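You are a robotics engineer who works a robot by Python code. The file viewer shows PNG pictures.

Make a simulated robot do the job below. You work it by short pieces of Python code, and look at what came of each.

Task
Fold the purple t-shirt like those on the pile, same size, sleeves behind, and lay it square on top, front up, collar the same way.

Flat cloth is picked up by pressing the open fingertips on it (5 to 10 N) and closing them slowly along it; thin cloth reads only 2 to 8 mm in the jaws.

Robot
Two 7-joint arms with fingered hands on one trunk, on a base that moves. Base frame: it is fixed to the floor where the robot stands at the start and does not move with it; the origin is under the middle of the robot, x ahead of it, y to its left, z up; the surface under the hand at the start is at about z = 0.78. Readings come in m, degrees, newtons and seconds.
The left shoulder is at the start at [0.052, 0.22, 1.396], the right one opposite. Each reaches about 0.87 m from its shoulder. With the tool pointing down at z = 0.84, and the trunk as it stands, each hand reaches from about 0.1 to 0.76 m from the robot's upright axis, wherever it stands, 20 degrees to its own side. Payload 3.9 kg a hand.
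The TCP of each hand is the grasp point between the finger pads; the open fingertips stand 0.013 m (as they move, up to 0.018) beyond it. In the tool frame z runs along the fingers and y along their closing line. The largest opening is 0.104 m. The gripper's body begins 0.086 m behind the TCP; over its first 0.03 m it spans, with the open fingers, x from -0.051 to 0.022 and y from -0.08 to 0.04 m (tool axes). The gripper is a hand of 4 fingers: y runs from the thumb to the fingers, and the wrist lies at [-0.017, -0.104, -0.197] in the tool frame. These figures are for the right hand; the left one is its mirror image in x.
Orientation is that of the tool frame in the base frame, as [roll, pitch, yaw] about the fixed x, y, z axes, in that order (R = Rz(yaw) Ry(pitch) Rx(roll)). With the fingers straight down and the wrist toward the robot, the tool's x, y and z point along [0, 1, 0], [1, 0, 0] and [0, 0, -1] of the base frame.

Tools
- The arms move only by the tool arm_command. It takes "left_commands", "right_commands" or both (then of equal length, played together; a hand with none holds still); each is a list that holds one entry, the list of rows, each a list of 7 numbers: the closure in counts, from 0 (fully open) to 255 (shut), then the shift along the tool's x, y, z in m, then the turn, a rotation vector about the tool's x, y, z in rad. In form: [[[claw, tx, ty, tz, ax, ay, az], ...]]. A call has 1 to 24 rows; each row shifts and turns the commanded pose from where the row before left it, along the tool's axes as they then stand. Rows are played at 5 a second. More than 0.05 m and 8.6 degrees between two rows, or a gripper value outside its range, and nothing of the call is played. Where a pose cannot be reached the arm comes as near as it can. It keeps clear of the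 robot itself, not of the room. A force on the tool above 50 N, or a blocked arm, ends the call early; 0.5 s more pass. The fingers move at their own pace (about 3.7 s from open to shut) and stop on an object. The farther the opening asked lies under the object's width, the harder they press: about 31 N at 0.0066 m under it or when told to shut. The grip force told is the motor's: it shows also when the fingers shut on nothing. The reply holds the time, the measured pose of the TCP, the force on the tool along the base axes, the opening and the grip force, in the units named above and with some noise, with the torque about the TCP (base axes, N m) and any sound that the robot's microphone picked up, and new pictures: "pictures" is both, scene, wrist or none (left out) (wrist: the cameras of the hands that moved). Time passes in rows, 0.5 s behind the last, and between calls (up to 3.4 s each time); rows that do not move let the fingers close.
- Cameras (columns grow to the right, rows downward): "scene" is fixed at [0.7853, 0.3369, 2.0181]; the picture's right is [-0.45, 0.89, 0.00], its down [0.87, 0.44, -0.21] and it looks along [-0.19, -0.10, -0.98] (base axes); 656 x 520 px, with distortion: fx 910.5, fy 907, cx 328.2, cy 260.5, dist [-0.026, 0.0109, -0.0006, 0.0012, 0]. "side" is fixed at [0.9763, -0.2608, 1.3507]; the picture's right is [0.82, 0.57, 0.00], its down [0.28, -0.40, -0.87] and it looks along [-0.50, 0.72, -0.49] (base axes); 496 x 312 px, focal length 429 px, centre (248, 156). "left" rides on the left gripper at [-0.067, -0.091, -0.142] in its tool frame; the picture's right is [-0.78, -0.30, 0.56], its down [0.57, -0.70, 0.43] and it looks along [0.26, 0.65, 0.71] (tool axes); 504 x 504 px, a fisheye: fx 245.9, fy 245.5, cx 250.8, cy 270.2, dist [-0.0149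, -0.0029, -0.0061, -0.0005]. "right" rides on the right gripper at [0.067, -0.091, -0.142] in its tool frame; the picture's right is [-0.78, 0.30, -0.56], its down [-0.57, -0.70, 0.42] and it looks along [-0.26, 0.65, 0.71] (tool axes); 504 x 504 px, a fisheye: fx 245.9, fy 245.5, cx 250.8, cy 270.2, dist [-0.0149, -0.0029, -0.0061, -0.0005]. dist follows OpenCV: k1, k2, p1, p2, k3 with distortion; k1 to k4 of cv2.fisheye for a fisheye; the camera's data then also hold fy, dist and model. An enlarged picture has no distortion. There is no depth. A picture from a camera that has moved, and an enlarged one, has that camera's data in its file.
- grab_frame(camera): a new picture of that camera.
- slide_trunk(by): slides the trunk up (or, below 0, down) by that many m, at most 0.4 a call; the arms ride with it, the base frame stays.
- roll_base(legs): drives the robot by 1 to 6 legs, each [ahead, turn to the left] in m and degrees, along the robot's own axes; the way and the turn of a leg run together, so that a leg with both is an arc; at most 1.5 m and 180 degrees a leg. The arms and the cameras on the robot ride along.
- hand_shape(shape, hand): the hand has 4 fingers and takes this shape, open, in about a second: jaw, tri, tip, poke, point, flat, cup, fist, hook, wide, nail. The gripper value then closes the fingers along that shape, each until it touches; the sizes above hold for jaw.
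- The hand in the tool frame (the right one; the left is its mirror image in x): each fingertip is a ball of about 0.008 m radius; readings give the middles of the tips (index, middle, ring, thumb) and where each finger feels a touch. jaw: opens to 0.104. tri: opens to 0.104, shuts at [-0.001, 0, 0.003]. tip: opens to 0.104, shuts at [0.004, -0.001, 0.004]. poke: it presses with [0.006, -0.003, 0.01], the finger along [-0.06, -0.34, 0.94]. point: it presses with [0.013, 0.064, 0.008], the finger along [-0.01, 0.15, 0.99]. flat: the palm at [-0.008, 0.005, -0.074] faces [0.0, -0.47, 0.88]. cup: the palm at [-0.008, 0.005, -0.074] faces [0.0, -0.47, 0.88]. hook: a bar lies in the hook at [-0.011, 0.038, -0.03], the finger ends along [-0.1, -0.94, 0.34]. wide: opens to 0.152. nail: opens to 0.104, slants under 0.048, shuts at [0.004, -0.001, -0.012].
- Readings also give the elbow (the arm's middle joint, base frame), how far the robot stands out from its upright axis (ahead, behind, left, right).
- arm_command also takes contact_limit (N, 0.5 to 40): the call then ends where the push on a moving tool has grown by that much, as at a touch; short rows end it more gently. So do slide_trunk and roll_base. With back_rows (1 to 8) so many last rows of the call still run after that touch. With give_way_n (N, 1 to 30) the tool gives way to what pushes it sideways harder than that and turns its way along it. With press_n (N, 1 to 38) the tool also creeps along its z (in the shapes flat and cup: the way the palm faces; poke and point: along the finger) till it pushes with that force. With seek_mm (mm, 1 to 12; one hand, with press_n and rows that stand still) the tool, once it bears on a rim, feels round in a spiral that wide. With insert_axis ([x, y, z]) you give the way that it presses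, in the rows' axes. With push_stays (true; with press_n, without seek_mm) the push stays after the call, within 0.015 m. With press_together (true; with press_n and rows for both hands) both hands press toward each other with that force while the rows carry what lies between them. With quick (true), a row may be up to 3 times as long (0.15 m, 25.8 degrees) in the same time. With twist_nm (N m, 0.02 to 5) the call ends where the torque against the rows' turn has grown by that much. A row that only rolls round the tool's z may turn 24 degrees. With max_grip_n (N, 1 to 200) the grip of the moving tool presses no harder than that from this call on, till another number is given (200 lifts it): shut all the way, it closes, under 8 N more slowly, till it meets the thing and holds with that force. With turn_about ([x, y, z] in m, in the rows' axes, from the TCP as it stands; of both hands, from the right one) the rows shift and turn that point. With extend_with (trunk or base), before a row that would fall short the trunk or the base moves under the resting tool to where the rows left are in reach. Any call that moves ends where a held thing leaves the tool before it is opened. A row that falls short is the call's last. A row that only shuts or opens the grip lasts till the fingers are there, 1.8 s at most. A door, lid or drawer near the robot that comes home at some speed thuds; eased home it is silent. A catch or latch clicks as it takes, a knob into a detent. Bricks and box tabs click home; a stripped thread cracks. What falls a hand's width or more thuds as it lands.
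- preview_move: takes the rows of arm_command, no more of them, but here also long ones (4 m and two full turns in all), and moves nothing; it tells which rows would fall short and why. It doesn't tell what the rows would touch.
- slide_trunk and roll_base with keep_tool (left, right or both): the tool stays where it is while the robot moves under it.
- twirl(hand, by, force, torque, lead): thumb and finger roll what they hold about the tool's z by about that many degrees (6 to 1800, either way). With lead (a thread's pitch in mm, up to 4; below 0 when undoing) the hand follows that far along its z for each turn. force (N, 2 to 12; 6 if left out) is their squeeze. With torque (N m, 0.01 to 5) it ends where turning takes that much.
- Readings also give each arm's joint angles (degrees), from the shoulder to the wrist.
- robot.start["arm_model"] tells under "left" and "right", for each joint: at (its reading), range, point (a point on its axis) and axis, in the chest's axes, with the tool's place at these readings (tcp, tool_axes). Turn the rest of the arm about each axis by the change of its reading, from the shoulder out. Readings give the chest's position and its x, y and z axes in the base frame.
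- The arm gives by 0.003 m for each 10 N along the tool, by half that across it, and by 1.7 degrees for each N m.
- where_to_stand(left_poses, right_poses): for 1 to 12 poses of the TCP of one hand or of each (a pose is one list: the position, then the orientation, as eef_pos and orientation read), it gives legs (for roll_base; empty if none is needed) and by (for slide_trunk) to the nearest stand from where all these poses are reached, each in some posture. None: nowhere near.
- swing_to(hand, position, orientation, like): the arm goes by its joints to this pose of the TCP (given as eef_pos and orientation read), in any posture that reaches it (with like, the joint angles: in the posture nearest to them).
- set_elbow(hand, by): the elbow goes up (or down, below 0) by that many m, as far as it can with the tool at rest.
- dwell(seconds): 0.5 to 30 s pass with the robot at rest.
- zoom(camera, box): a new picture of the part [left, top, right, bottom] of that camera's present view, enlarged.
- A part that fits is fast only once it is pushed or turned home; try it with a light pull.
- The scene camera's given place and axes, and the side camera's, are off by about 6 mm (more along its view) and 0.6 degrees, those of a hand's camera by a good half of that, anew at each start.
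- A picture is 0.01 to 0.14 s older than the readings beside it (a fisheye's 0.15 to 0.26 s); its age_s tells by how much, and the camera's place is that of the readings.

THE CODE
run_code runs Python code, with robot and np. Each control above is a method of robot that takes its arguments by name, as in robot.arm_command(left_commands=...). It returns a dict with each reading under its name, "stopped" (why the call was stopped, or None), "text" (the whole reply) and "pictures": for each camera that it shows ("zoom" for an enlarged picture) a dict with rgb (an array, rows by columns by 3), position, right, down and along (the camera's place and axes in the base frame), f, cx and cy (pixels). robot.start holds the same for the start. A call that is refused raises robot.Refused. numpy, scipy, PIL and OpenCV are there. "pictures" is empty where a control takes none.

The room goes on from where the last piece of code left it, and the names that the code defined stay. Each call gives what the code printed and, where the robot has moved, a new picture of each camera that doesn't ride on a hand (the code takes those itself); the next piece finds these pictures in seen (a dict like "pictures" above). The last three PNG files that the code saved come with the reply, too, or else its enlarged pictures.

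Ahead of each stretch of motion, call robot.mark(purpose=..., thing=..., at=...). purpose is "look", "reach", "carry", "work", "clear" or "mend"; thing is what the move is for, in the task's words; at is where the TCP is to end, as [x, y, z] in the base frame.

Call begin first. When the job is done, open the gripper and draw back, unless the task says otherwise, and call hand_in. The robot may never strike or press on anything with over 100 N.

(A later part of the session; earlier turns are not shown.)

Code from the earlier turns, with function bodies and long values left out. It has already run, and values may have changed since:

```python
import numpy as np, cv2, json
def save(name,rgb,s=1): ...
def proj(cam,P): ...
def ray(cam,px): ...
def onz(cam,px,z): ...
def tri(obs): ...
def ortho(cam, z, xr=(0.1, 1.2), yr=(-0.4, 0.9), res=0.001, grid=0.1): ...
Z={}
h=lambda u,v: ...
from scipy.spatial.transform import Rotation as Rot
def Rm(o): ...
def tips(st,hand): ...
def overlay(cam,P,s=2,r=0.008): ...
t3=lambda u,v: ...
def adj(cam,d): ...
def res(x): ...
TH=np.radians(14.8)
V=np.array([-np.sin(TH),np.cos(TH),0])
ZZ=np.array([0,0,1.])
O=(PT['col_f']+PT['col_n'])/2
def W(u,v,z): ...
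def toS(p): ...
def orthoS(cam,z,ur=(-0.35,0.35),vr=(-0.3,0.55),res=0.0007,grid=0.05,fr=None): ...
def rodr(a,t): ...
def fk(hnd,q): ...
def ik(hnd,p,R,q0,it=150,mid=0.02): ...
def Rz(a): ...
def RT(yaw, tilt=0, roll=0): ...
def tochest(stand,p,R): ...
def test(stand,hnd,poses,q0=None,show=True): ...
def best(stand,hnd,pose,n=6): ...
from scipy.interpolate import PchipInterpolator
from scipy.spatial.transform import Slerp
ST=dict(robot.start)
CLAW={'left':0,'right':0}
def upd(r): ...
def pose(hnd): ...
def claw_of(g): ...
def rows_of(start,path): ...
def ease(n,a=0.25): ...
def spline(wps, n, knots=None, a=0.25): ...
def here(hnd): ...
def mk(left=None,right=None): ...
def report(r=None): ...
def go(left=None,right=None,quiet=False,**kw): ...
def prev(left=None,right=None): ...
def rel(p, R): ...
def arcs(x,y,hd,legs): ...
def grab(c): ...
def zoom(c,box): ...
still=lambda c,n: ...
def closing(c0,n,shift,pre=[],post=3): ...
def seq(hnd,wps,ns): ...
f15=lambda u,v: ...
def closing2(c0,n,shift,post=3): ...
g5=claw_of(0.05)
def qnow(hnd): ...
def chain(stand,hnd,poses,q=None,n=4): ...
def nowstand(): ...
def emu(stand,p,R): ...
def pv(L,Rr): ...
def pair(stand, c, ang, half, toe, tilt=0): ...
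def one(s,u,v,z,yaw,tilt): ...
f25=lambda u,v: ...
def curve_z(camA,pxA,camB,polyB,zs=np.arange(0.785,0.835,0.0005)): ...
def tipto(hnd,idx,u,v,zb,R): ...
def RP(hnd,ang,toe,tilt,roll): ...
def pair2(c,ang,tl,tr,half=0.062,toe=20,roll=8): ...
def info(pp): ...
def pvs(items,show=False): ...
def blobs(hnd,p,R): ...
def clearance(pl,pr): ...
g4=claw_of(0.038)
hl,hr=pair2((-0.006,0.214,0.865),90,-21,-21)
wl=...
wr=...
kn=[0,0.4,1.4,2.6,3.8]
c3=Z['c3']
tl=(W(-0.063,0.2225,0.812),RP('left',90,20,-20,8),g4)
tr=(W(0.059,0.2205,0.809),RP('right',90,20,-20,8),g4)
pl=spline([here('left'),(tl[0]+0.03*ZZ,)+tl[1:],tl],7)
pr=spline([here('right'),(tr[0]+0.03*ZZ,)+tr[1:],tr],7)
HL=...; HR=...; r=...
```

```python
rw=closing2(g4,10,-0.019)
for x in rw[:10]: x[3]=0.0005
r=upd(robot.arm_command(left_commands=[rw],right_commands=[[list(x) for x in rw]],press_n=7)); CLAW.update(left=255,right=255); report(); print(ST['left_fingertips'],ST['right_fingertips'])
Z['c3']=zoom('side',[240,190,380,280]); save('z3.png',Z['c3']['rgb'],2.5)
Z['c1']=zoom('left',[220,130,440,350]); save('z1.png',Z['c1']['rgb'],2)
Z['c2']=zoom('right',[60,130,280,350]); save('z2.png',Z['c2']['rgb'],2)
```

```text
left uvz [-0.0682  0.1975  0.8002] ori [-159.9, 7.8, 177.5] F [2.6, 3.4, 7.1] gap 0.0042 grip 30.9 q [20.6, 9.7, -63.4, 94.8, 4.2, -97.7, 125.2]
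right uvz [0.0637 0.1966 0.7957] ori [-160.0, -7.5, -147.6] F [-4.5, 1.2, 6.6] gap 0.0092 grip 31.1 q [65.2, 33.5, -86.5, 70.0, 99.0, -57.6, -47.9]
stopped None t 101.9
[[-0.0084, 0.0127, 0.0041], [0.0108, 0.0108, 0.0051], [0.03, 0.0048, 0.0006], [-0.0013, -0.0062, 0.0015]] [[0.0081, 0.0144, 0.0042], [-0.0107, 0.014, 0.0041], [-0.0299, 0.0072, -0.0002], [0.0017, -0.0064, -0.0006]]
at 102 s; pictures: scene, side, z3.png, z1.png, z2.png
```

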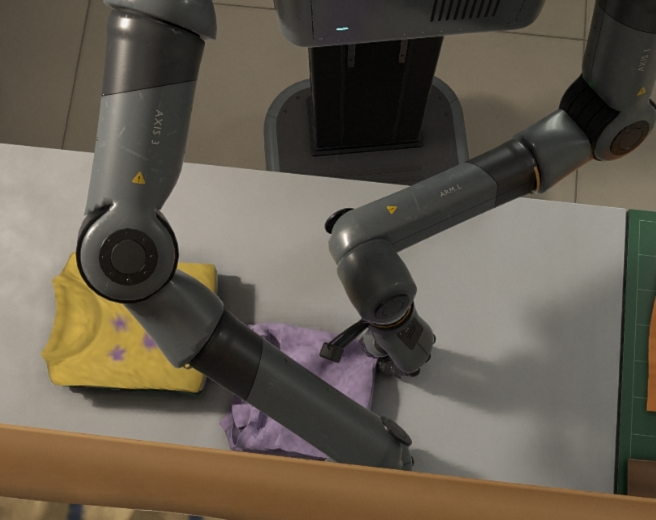

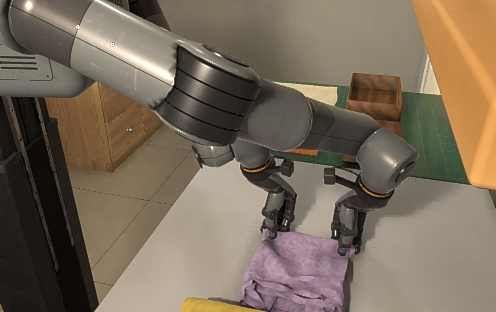

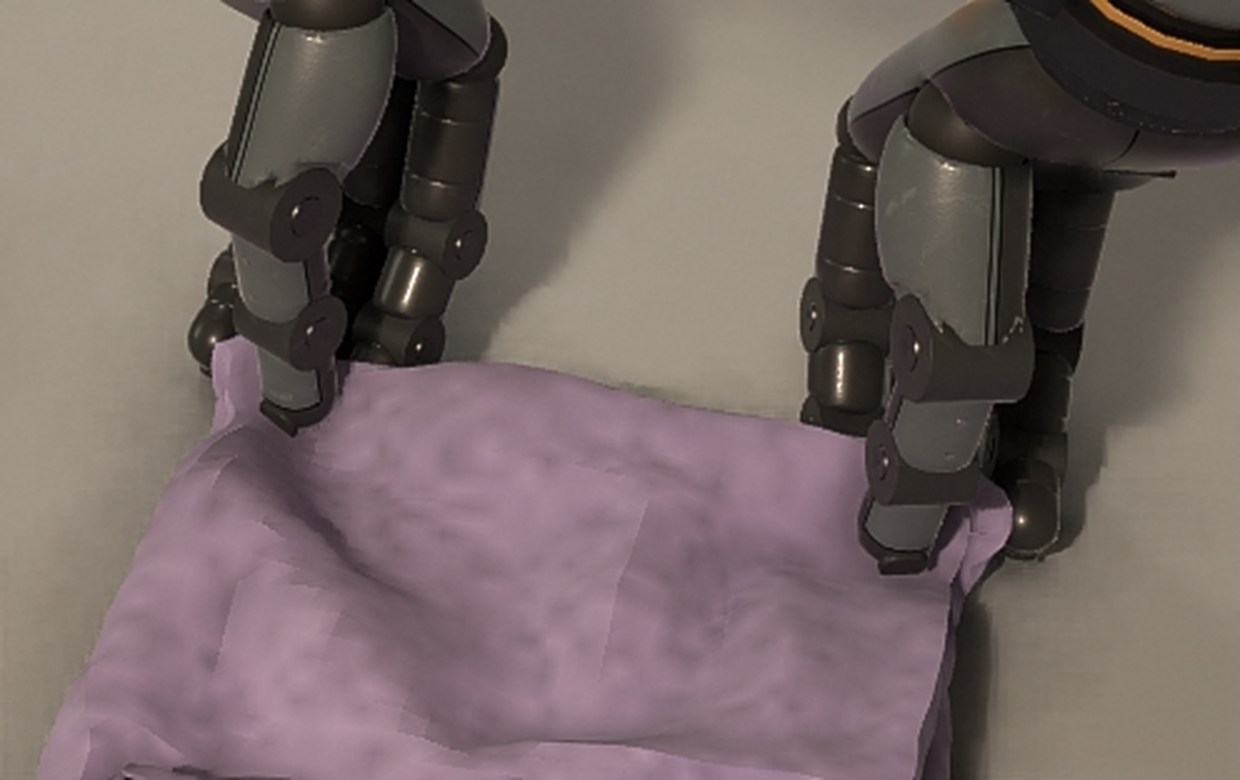

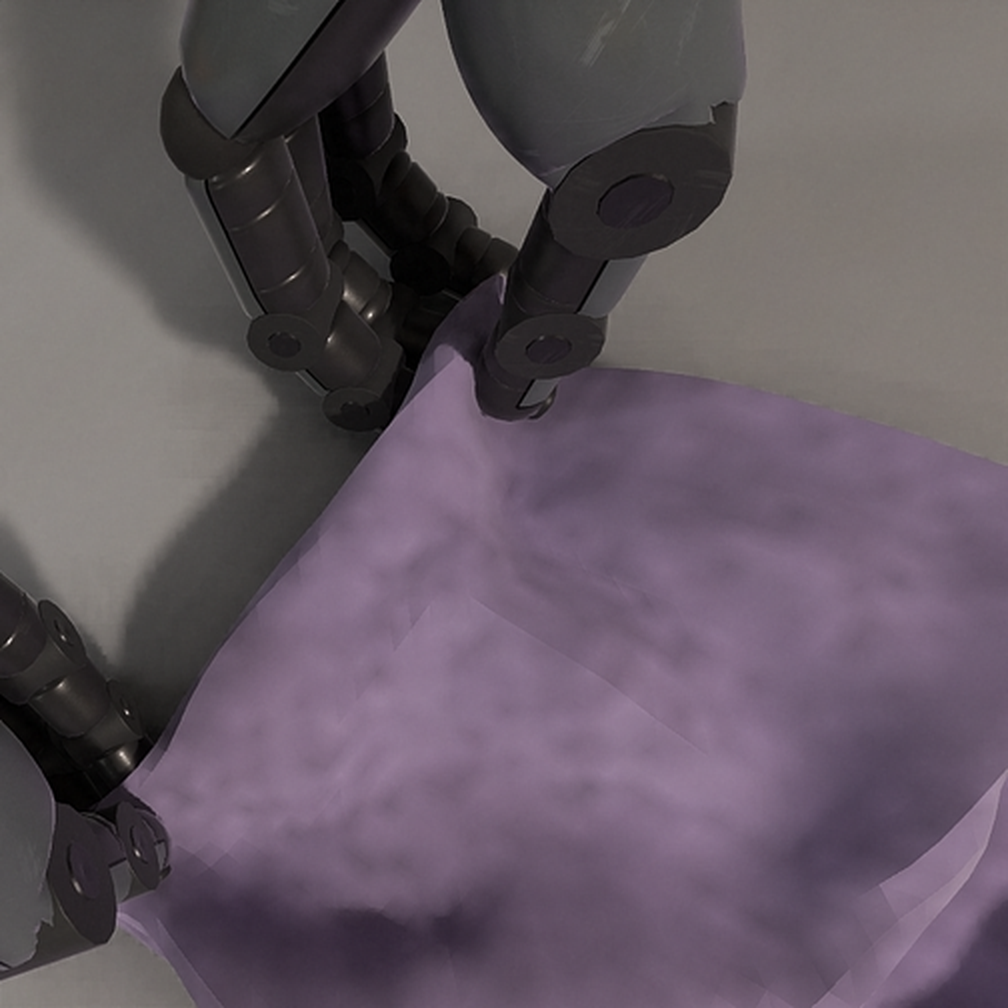

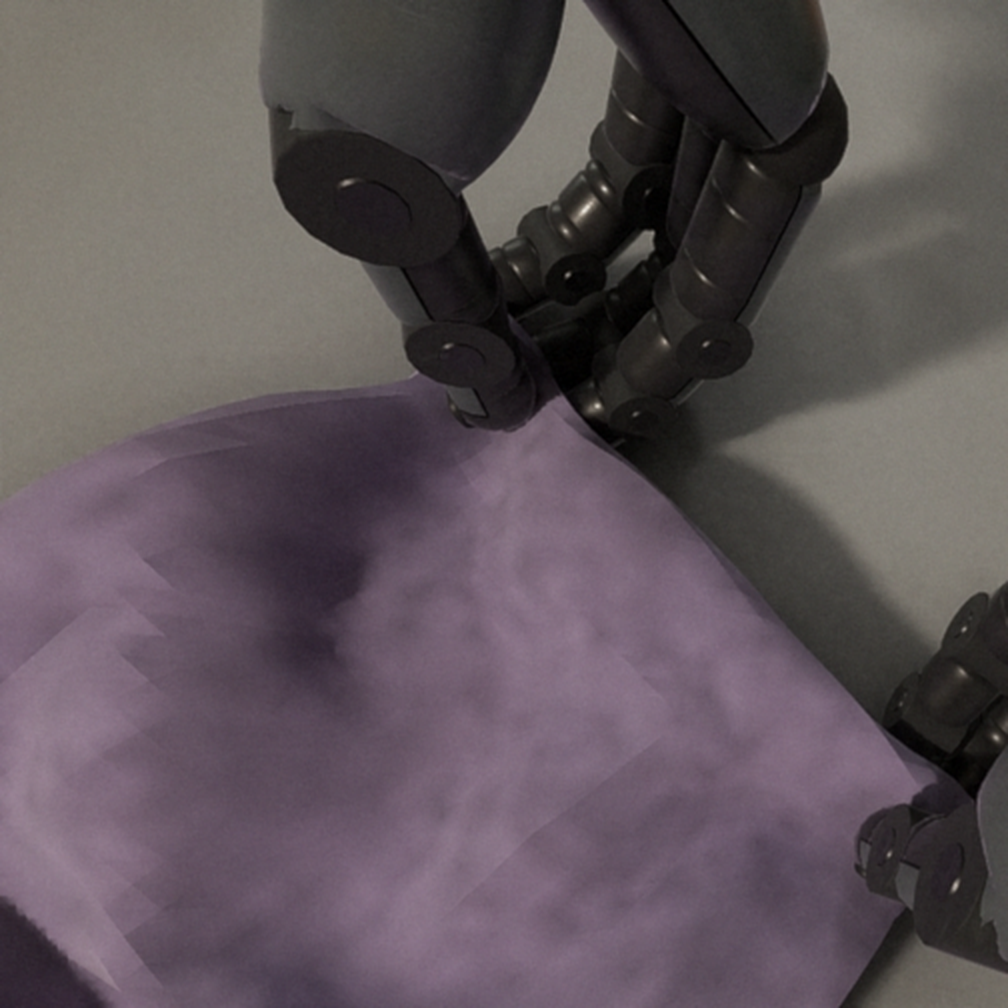

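```python
HALF=0.0655
def p2(c,ang,tl,tr,dzl=0.003):
    a,b=pair2(c,ang,tl,tr,half=HALF); return (a[0]+dzl*ZZ,a[1],255),(b[0],b[1],255)
def paths(wps,n,knots=None,a=0.2):
    # wps rows: (u,v,z,ang,tilt_l,tilt_r); the pair moves as one body
    Wp=np.array(wps,float)
    if knots is None:
        d=np.maximum(np.linalg.norm(np.diff(Wp[:,:3],axis=0),axis=1),0.25*np.radians(np.abs(np.diff(Wp[:,3:],axis=0)).max(1))); knots=np.r_[0,np.cumsum(d)]
    knots=np.array(knots,float)/knots[-1]; X=PchipInterpolator(knots,Wp)(np.clip(ease(n,a),0,1))
    pp=[p2(x[:3],*x[3:]) for x in X]; return [p[0] for p in pp],[p[1] for p in pp]
robot.mark(purpose='carry',thing='folded purple t-shirt, onto the pile',at=[float(x) for x in W(-0.12,-0.055,0.87)])
pl,pr=paths([(-0.0025,0.197,0.7965,90,-20,-20),(-0.006,0.197,0.84,90,-13,-7),(-0.025,0.20,0.905,90,0,16)],12)
print(clearance(pl,pr))
r=prev(pl,pr)
if 'every row is in reach' in r['text']:
    r=go(pl,pr); print(ST['left_elbow'],ST['right_elbow'])
    Z['c3']=zoom('side',[200,140,420,312]); save('z3.png',Z['c3']['rgb'],2.5)
    HR=grab('right'); HL=grab('left'); save('z2.png',np.concatenate([HL['rgb'],HR['rgb']],1),1.5)
```

```text
[0.021 0.025 0.031 0.037 0.043 0.05  0.056 0.062 0.068 0.069 0.071 0.071]
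every row is in reach
left fingertips at the last pose, as now bent (base frame): [[0.624, 0.325, 0.901], [0.605, 0.326, 0.898], [0.585, 0.321, 0.9], [0.615, 0.308, 0.904]]
right fingertips at the last pose, as now bent (base frame): [[0.728, 0.353, 0.903], [0.743, 0.364, 0.9], [0.763, 0.37, 0.899], [0.744, 0.34, 0.9]]
left uvz [-0.0904  0.1993  0.9039] ori [-179.6, 7.6, 174.6] F [1.7, 0.6, -0.3] gap 0.0015 grip 14.5 q [62.7, 19.2, -91.7, 113.1, 40.4, -115.0, 163.0]
right uvz [0.0425 0.1973 0.9008] ori [163.9, -7.6, -143.0] F [-1.2, -0.2, -0.2] gap 0.0063 grip 14.2 q [53.5, 51.4, -63.2, 82.7, 127.5, -60.5, -72.4]
stopped None t 105.3
[0.412, 0.5289, 1.1419] [0.7011, -0.04, 1.1813]
at 106 s; pictures: scene, side, z3.png, z2.png
```

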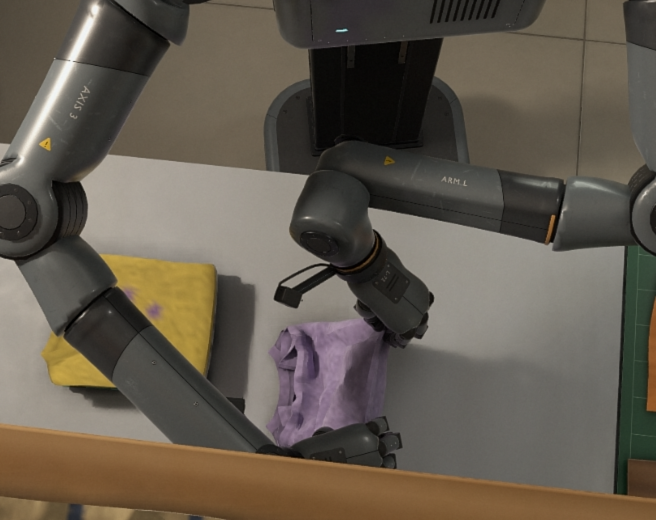

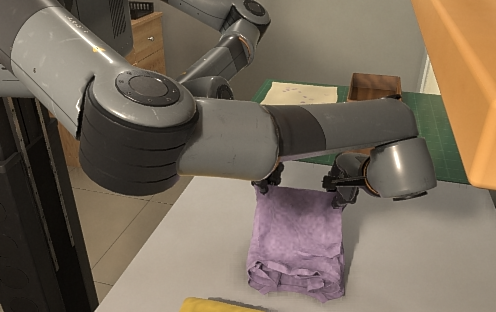

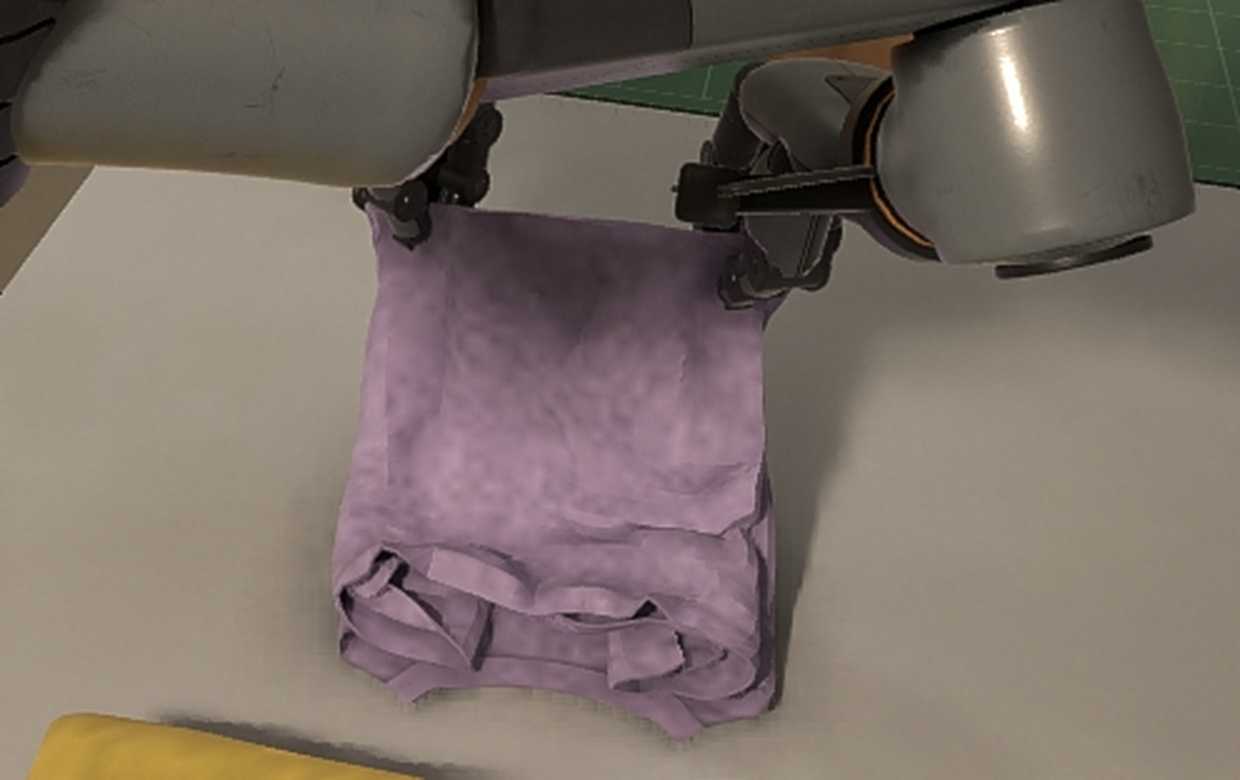

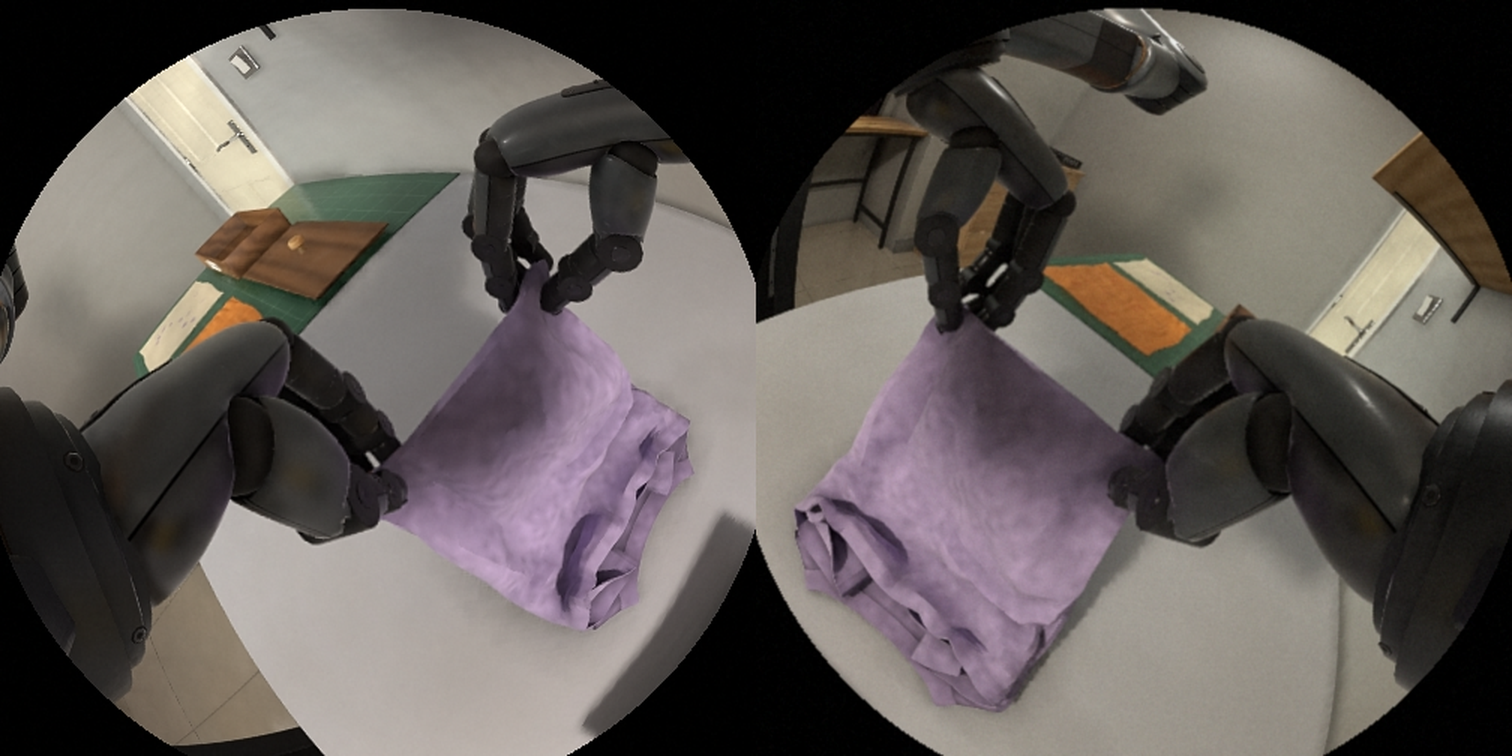

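```python
def armpts(hnd,q,stand):
    p,R,P,A=fk(hnd,q); Rb=Rz(np.degrees(TH)+stand[2]); c=W(stand[0],stand[1],stand[3])
    fe=P[4]+A[4]*((P[5]-P[4])@A[4]); oth=P[5]+(P[5]-fe)*0.55
    pts=[(P[3],0.075)]+[(P[4]+(fe-P[4])*t,0.045) for t in np.linspace(0,1,6)]+[(P[5],0.05),(oth,0.04),(P[6],0.045)]
    return np.array([toS(Rb@x+c) for x,_ in pts]),np.array([r_ for _,r_ in pts])
def shelfgap(hnd,q,stand):
    X,rr=armpts(hnd,q,stand); du=(0.095-0.073*X[:,1])-X[:,0]; dz=1.303-X[:,2]
    d=np.where((du>0)&(dz>0),np.hypot(du,dz),np.maximum(du,dz)); return round(float((d-rr).min()),3)
sn=nowstand()
print(armpts('right',qnow('right'),sn)[0])
for dz in (0,0.08,0.1,0.125): print(dz,shelfgap('right',qnow('right'),sn[:3]+(sn[3]+dz,)))
print(r['text'])
```

```text
[[-0.0975 -0.1658  1.1809]
 [-0.0152 -0.094   1.1513]
 [ 0.0101 -0.0562  1.1423]
 [ 0.0353 -0.0184  1.1333]
 [ 0.0606  0.0194  1.1243]
 [ 0.0858  0.0572  1.1153]
 [ 0.1111  0.095   1.1063]
 [ 0.1356  0.067   1.0574]
 [ 0.1492  0.0515  1.0304]
 [ 0.1151  0.1061  1.0247]]
0 0.135
0.08 0.059
0.1 0.04
0.125 0.018
clock: 105.3
left_eef_pos: [0.6145, 0.3136, 0.9039]
left_orientation: [-179.6, 7.6, 174.6]
left_wrist_force: [1.7, 0.6, -0.3]
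left_moment: [0.01, -0.03, -0.01]
left_finger_gap: 0.0015
left_gripper_force: 14.5
left_shape: jaw
left_fingertips: [[-0.0077, 0.0118, 0.0056], [0.0108, 0.0108, 0.0051], [0.0305, 0.0031, -0.0003], [-0.0013, -0.0061, 0.002]]
left_joint angles: [62.7, 19.2, -91.7, 113.1, 40.4, -115.0, 163.0]
left_elbow: [0.412, 0.5289, 1.1419]
right_eef_pos: [0.7435, 0.3456, 0.9008]
right_orientation: [163.9, -7.6, -143.0]
right_wrist_force: [-1.2, -0.2, -0.2]
right_moment: [-0.06, 0.01, 0.05]
right_finger_gap: 0.0063
right_gripper_force: 14.2
right_shape: jaw
right_fingertips: [[0.0081, 0.0154, 0.0049], [-0.0112, 0.0144, 0.0054], [-0.0303, 0.0064, 0.0009], [0.0023, -0.0047, -0.0002]]
right_joint angles: [53.5, 51.4, -63.2, 82.7, 127.5, -60.5, -72.4]
right_elbow: [0.7011, -0.04, 1.1813]
left joints allow a turn about the tool's z of: [350.0, 0.0]
right joints allow a turn about the tool's z of: [40.0, -120.0]
trunk travel left (down, up): [-0.719, 0.221]
robot x, y, heading: [0.2393, 0.1461, 31.0]
stands out: [0.64, 0.24, 0.31, 0.47]
chest position: [0.2408, 0.145, 1.2654]
chest axes: [[0.8564, 0.5162, -0.0002], [-0.5162, 0.8564, 0.0002], [0.0003, 0.0, 1.0]]
at 106 s; pictures: none, as the robot has not moved
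```

```python
HALF=0.0635
sn=tuple(float(x) for x in nowstand()); sa=sn[:3]+(sn[3]+0.105,); s1=(sn[0],sn[1],-25,sa[3])
def it(s,*w):
    a,b=p2(w[:3],*w[3:]); return (s,(a[:2],b[:2]))
turn=[(-0.025,0.20,1.009,90,0,16),(-0.04,0.21,1.02,72,2,16),(-0.052,0.222,1.048,48,5,15),(-0.055,0.225,1.07,10,10,10)]
post=[(-0.06,-0.15,1.07,-55,18,10),(-0.036,-0.22,1.05,-84,25,12),(-0.046,-0.13,1.0,-84,25,18),(-0.055,-0.05,0.87,-84,25,25)]
r=pvs([it(sa,*w) for w in turn]+[it(s1,*w) for w in post])
for hnd,i in(('right',1),('left',0)):
    q=qnow(hnd); out=[]
    for s,ws in((sa,turn),(s1,post)):
        for w in ws:
            pp=p2(w[:3],*w[3:])[i]; p,R=tochest(s,pp[0],pp[1]); q,e=ik(hnd,p,R,q,mid=0.003); out.append((shelfgap(hnd,q,s),round(e,3)))
    print(hnd,out)
```

```text
every row is in reach
right [(0.036, np.float64(0.0)), (0.055, np.float64(0.0)), (0.081, np.float64(0.0)), (0.169, np.float64(0.0)), (0.289, np.float64(0.0)), (0.261, np.float64(0.0)), (0.286, np.float64(0.0)), (0.37, np.float64(0.0))]
left [(0.198, np.float64(0.0)), (0.214, np.float64(0.0)), (0.243, np.float64(0.0)), (0.199, np.float64(0.0)), (0.033, np.float64(0.0)), (0.043, np.float64(0.0)), (0.051, np.float64(0.0)), (0.111, np.float64(0.0))]
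at 107 s; pictures: scene, side
```

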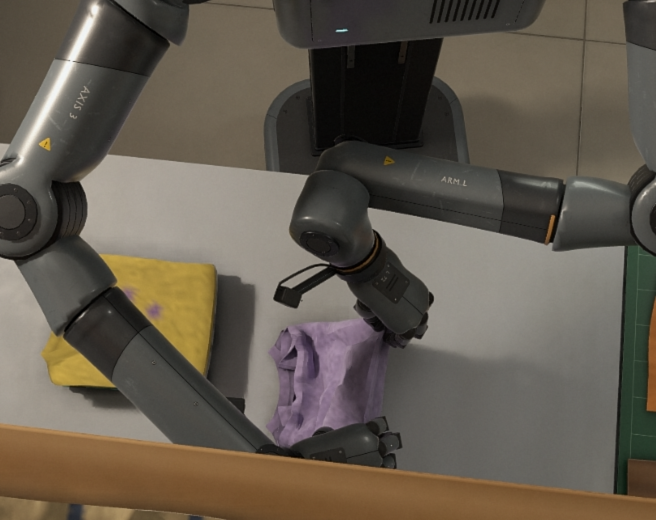

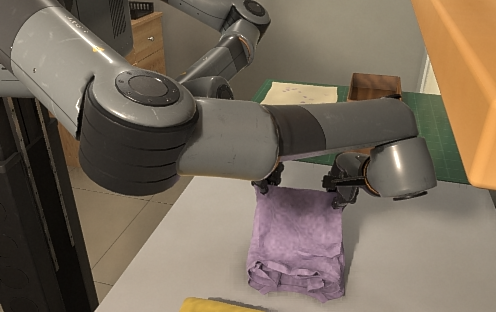

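```python
r=upd(robot.slide_trunk(by=0.105)); report(); print(shelfgap('right',qnow('right'),nowstand()))
Z['c3']=zoom('side',[180,100,440,300]); save('z3.png',Z['c3']['rgb'],2.5)
HR=grab('right'); HL=grab('left'); save('z2.png',np.concatenate([HL['rgb'],HR['rgb']],1),1.5)
```

```text
left uvz [-0.0896  0.1993  1.0088] ori [-179.6, 7.5, 174.6] F [1.3, 0.6, -0.4] gap 0.0015 grip 13.4 q [62.7, 19.1, -91.7, 112.9, 40.4, -115.0, 162.9]
right uvz [0.0423 0.1979 1.0056] ori [164.0, -7.7, -143.0] F [-1.1, -0.2, -0.2] gap 0.0063 grip 14.0 q [53.5, 51.4, -63.3, 82.8, 127.5, -60.4, -72.3]
stopped None t 108.7
0.036
at 109 s; pictures: scene, side, z3.png, z2.png
```

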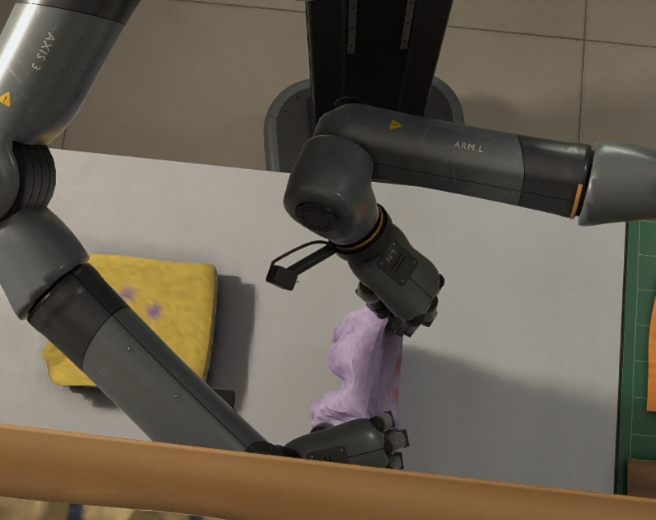

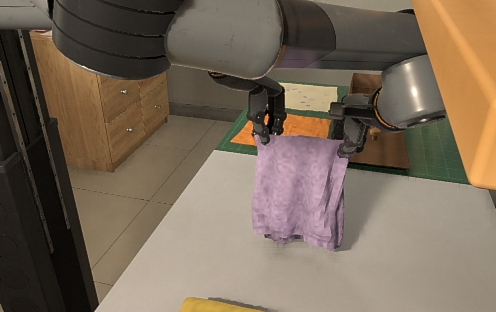

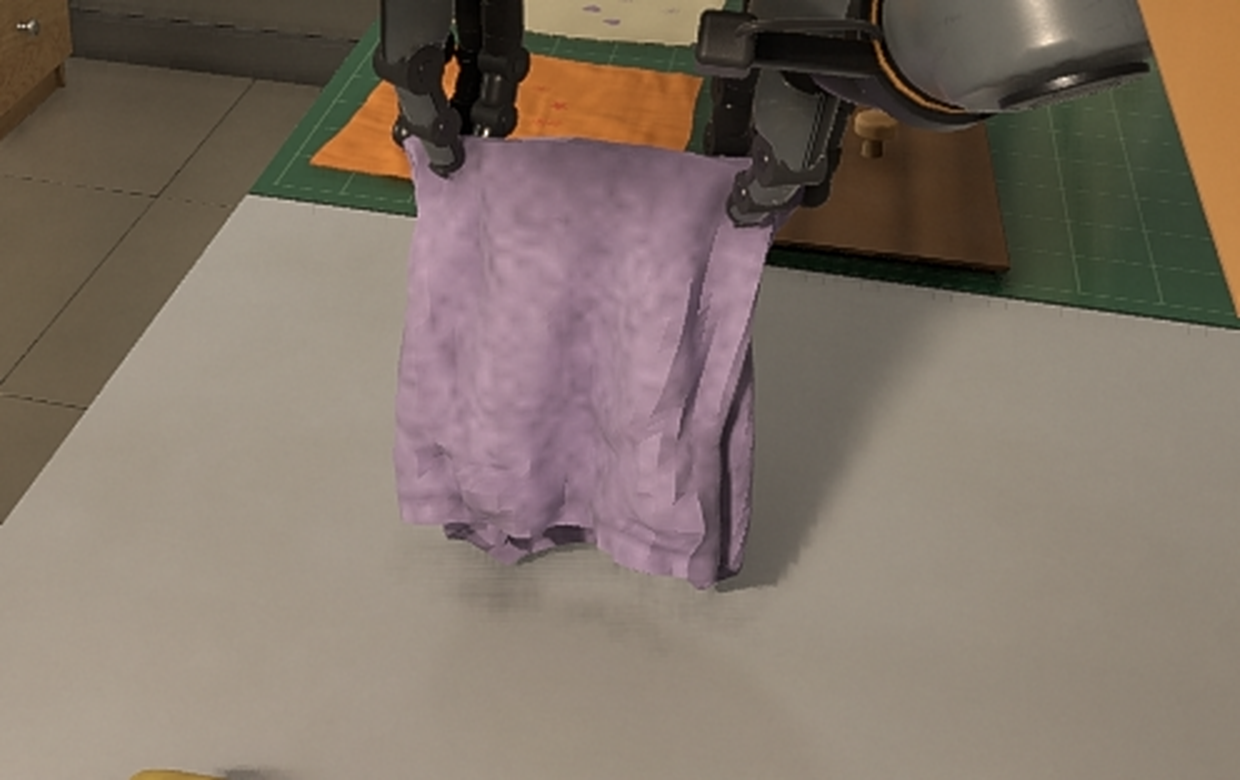

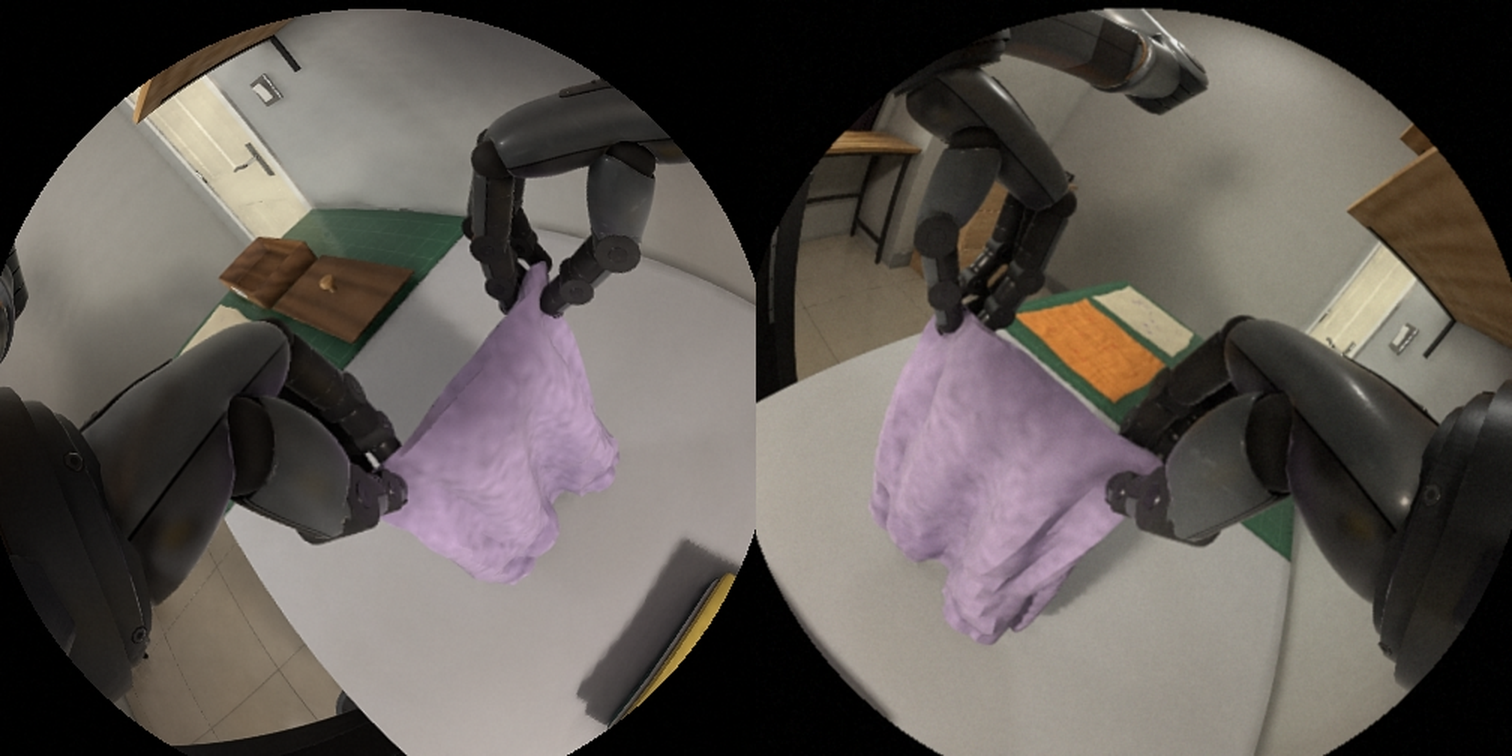

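```python
turn[0]=(-0.0237,0.1986,1.0058,90,0,16)
pl,pr=paths(turn,20); print(clearance(pl,pr).min())
r=prev(pl,pr)
if 'every row is in reach' in r['text']:
    r=go(pl,pr); print(ST['left_elbow'],ST['right_elbow'])
    Z['c3']=zoom('side',[150,60,410,280]); save('z3.png',Z['c3']['rgb'],2.5)
    HR=grab('right'); HL=grab('left'); save('z2.png',np.concatenate([HL['rgb'],HR['rgb']],1),1.5)
```

```text
0.067
every row is in reach
left fingertips at the last pose, as now bent (base frame): [[0.627, 0.398, 1.072], [0.625, 0.416, 1.069], [0.615, 0.435, 1.07], [0.609, 0.403, 1.071]]
right fingertips at the last pose, as now bent (base frame): [[0.673, 0.307, 1.07], [0.685, 0.293, 1.067], [0.694, 0.274, 1.068], [0.662, 0.287, 1.069]]
left uvz [-0.0664  0.2872  1.074 ] ori [169.9, 7.6, 93.4] F [-0.1, -0.7, -0.6] gap 0.0004 grip 13.8 q [81.0, 68.1, -114.8, 134.0, -0.1, -41.8, 109.0]
right uvz [-0.0437  0.1625  1.071 ] ori [170.1, -7.9, 135.9] F [-0.2, 0.7, -0.4] gap 0.0046 grip 13.8 q [14.0, 65.0, -53.3, 141.2, 5.3, -59.0, 72.0]
stopped None t 114.9
[0.2671, 0.6618, 1.4081] [0.6071, -0.1849, 1.239]
at 115 s; pictures: scene, side, z3.png, z2.png
```

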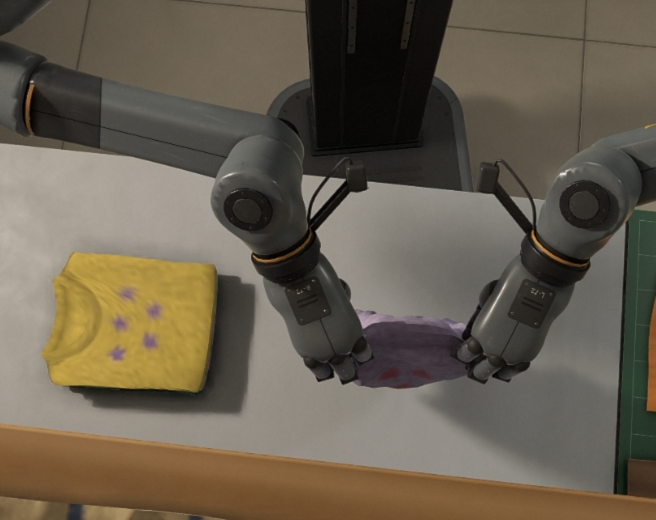

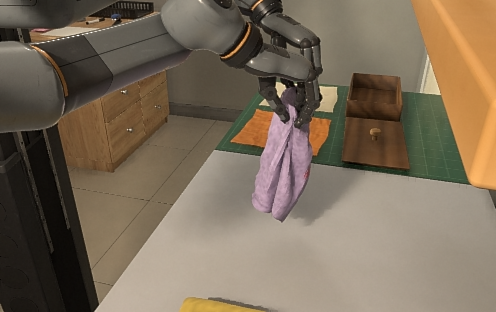

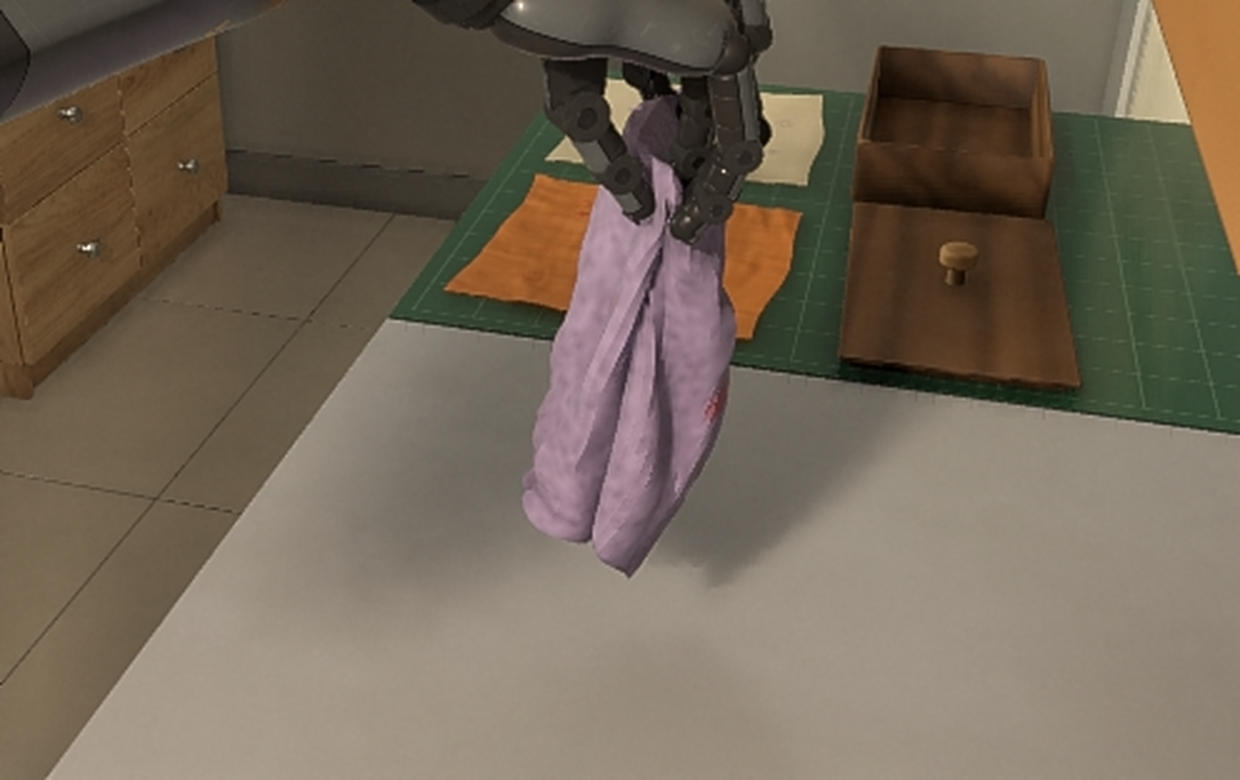

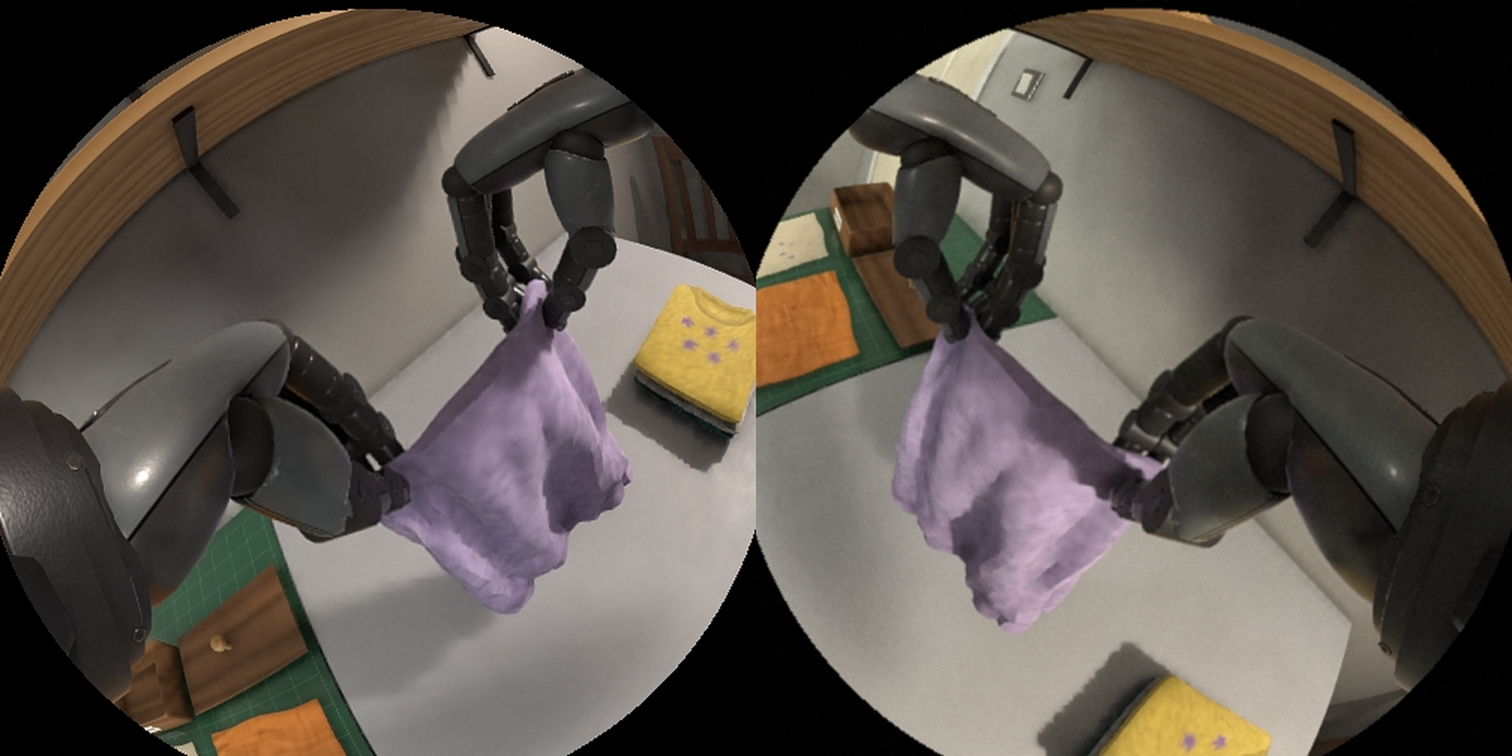

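```python
c3=Z['c3']
def onv(cam,px,v):
    d=ray(cam,px)[0]; c=cam['position']; t=(v-(c-O)@V)/(d@V); return toS(c+t*d)
print(onv(c3,f25(630,576),0.16),onv(c3,f25(630,576),0.18),onv(c3,f25(570,542),0.15))
sn=tuple(float(x) for x in nowstand())
for hd in (-17,-21,-25):
    s1=(sn[0],sn[1],hd,sn[3]); print('hd',hd,'after turn',shelfgap('left',qnow('left'),s1))
    for mid in (0.0,0.01):
        q=qnow('left'); out=[]; p0,R0=fk('left',q)[:2]
        for w in post:
            pp=p2(w[:3],*w[3:])[0]; p,R=tochest(s1,pp[0],pp[1]); S_=Slerp([0,1],Rot.from_matrix([R0,R]))
            for t in (0.33,0.66,1): q,e=ik('left',p0+(p-p0)*t,S_(t).as_matrix(),q,mid=mid,it=60)
            p0,R0=p,R; out.append((shelfgap('left',q,s1),tuple(np.round(armpts('left',q,s1)[0][0],2).tolist())))
        print('  ',mid,out)
    r=pvs([it(s1,*w) for w in post])
```

```text
[-0.0456  0.16    0.8566] [-0.0508  0.18    0.8404] [-0.0755  0.15    0.8777]
hd -17 after turn 0.079
   0.0 [(0.052, (-0.06, 0.36, 1.37)), (0.051, (-0.09, 0.21, 1.29)), (0.073, (-0.07, 0.3, 1.28)), (0.133, (-0.11, 0.31, 1.21))]
   0.01 [(0.053, (-0.06, 0.37, 1.36)), (0.052, (-0.09, 0.2, 1.31)), (0.071, (-0.07, 0.3, 1.28)), (0.14, (-0.12, 0.31, 1.2))]
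every row is in reach
hd -21 after turn 0.06
   0.0 [(0.042, (-0.05, 0.36, 1.37)), (0.051, (-0.07, 0.22, 1.3)), (0.061, (-0.06, 0.3, 1.28)), (0.12, (-0.1, 0.32, 1.21))]
   0.01 [(0.043, (-0.05, 0.37, 1.36)), (0.044, (-0.07, 0.22, 1.31)), (0.058, (-0.06, 0.3, 1.29)), (0.123, (-0.1, 0.32, 1.21))]
every row is in reach
hd -25 after turn 0.042
   0.0 [(0.033, (-0.04, 0.36, 1.37)), (0.043, (-0.05, 0.23, 1.3)), (0.051, (-0.05, 0.31, 1.28)), (0.11, (-0.09, 0.33, 1.21))]
   0.01 [(0.034, (-0.04, 0.37, 1.36)), (0.032, (-0.05, 0.23, 1.32)), (0.046, (-0.05, 0.31, 1.29)), (0.11, (-0.09, 0.33, 1.21))]
every row is in reach
at 116 s; pictures: scene, side
```

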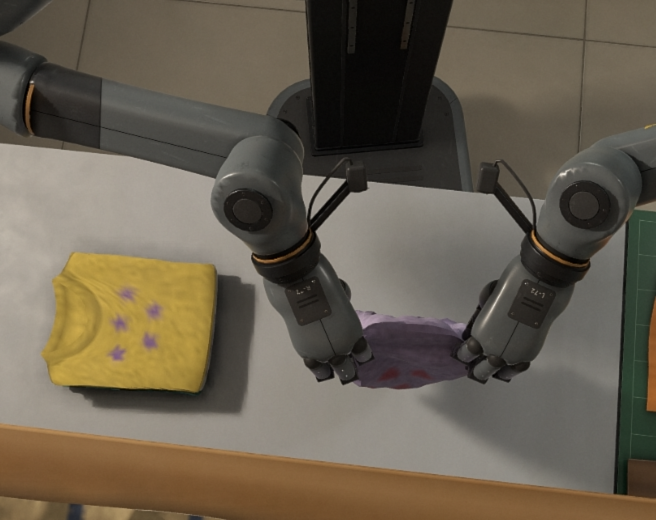

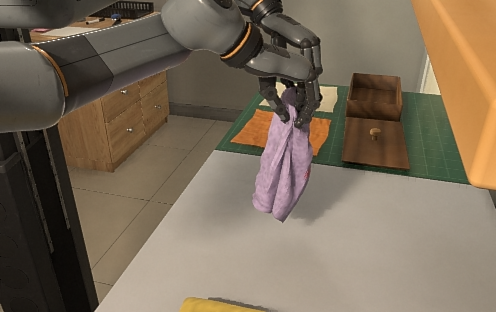

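```python
PA=6.8; Fp=np.array([-0.056,-0.025]); ax_=np.array([np.sin(np.radians(PA)),-np.cos(np.radians(PA))]); lat=np.array([np.cos(np.radians(PA)),np.sin(np.radians(PA))])
def PW(s,z,tl,tr,off=0,da=0):
    c=Fp+s*ax_+off*lat; return (c[0],c[1],z,-90+PA+da,tl,tr)
s1=(sn[0],sn[1],-20,sn[3])
post=[(-0.06,-0.15,1.08,-55,20,10),PW(0.245,1.072,28,12),PW(0.225,1.035,28,14),PW(0.16,1.01,28,18),PW(0.10,0.965,28,22),PW(0.05,0.912,28,25),PW(0.018,0.868,28,28)]
r=pvs([it(s1,*w) for w in post])
if 'every row is in reach' in r['text']:
    r=upd(robot.roll_base(legs=[[0,-20-sn[2]]])); report(); print(nowstand(),shelfgap('left',qnow('left'),nowstand()))
    Z['c3']=zoom('side',[60,60,400,312]); save('z3.png',Z['c3']['rgb'],2.5)
    HR=grab('right'); HL=grab('left'); save('z2.png',np.concatenate([HL['rgb'],HR['rgb']],1),1.5)
```

```text
every row is in reach
left uvz [-0.0567  0.0073  1.0738] ori [169.9, 7.6, 57.7] F [-0.6, -0.7, -0.6] gap 0.0004 grip 14.3 q [80.8, 68.2, -114.7, 134.0, -0.1, -41.8, 108.9]
right uvz [-0.1117 -0.1072  1.0711] ori [170.1, -7.9, 100.2] F [0.3, 0.8, -0.4] gap 0.0044 grip 13.9 q [13.9, 64.9, -53.4, 141.2, 5.3, -59.1, 71.9]
stopped None t 118.2
(np.float64(-0.49483966657445555), np.float64(0.13093536905485204), np.float64(-19.500000000000004), np.float64(1.3723)) 0.067
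at 118 s; pictures: scene, side, z3.png, z2.png
```

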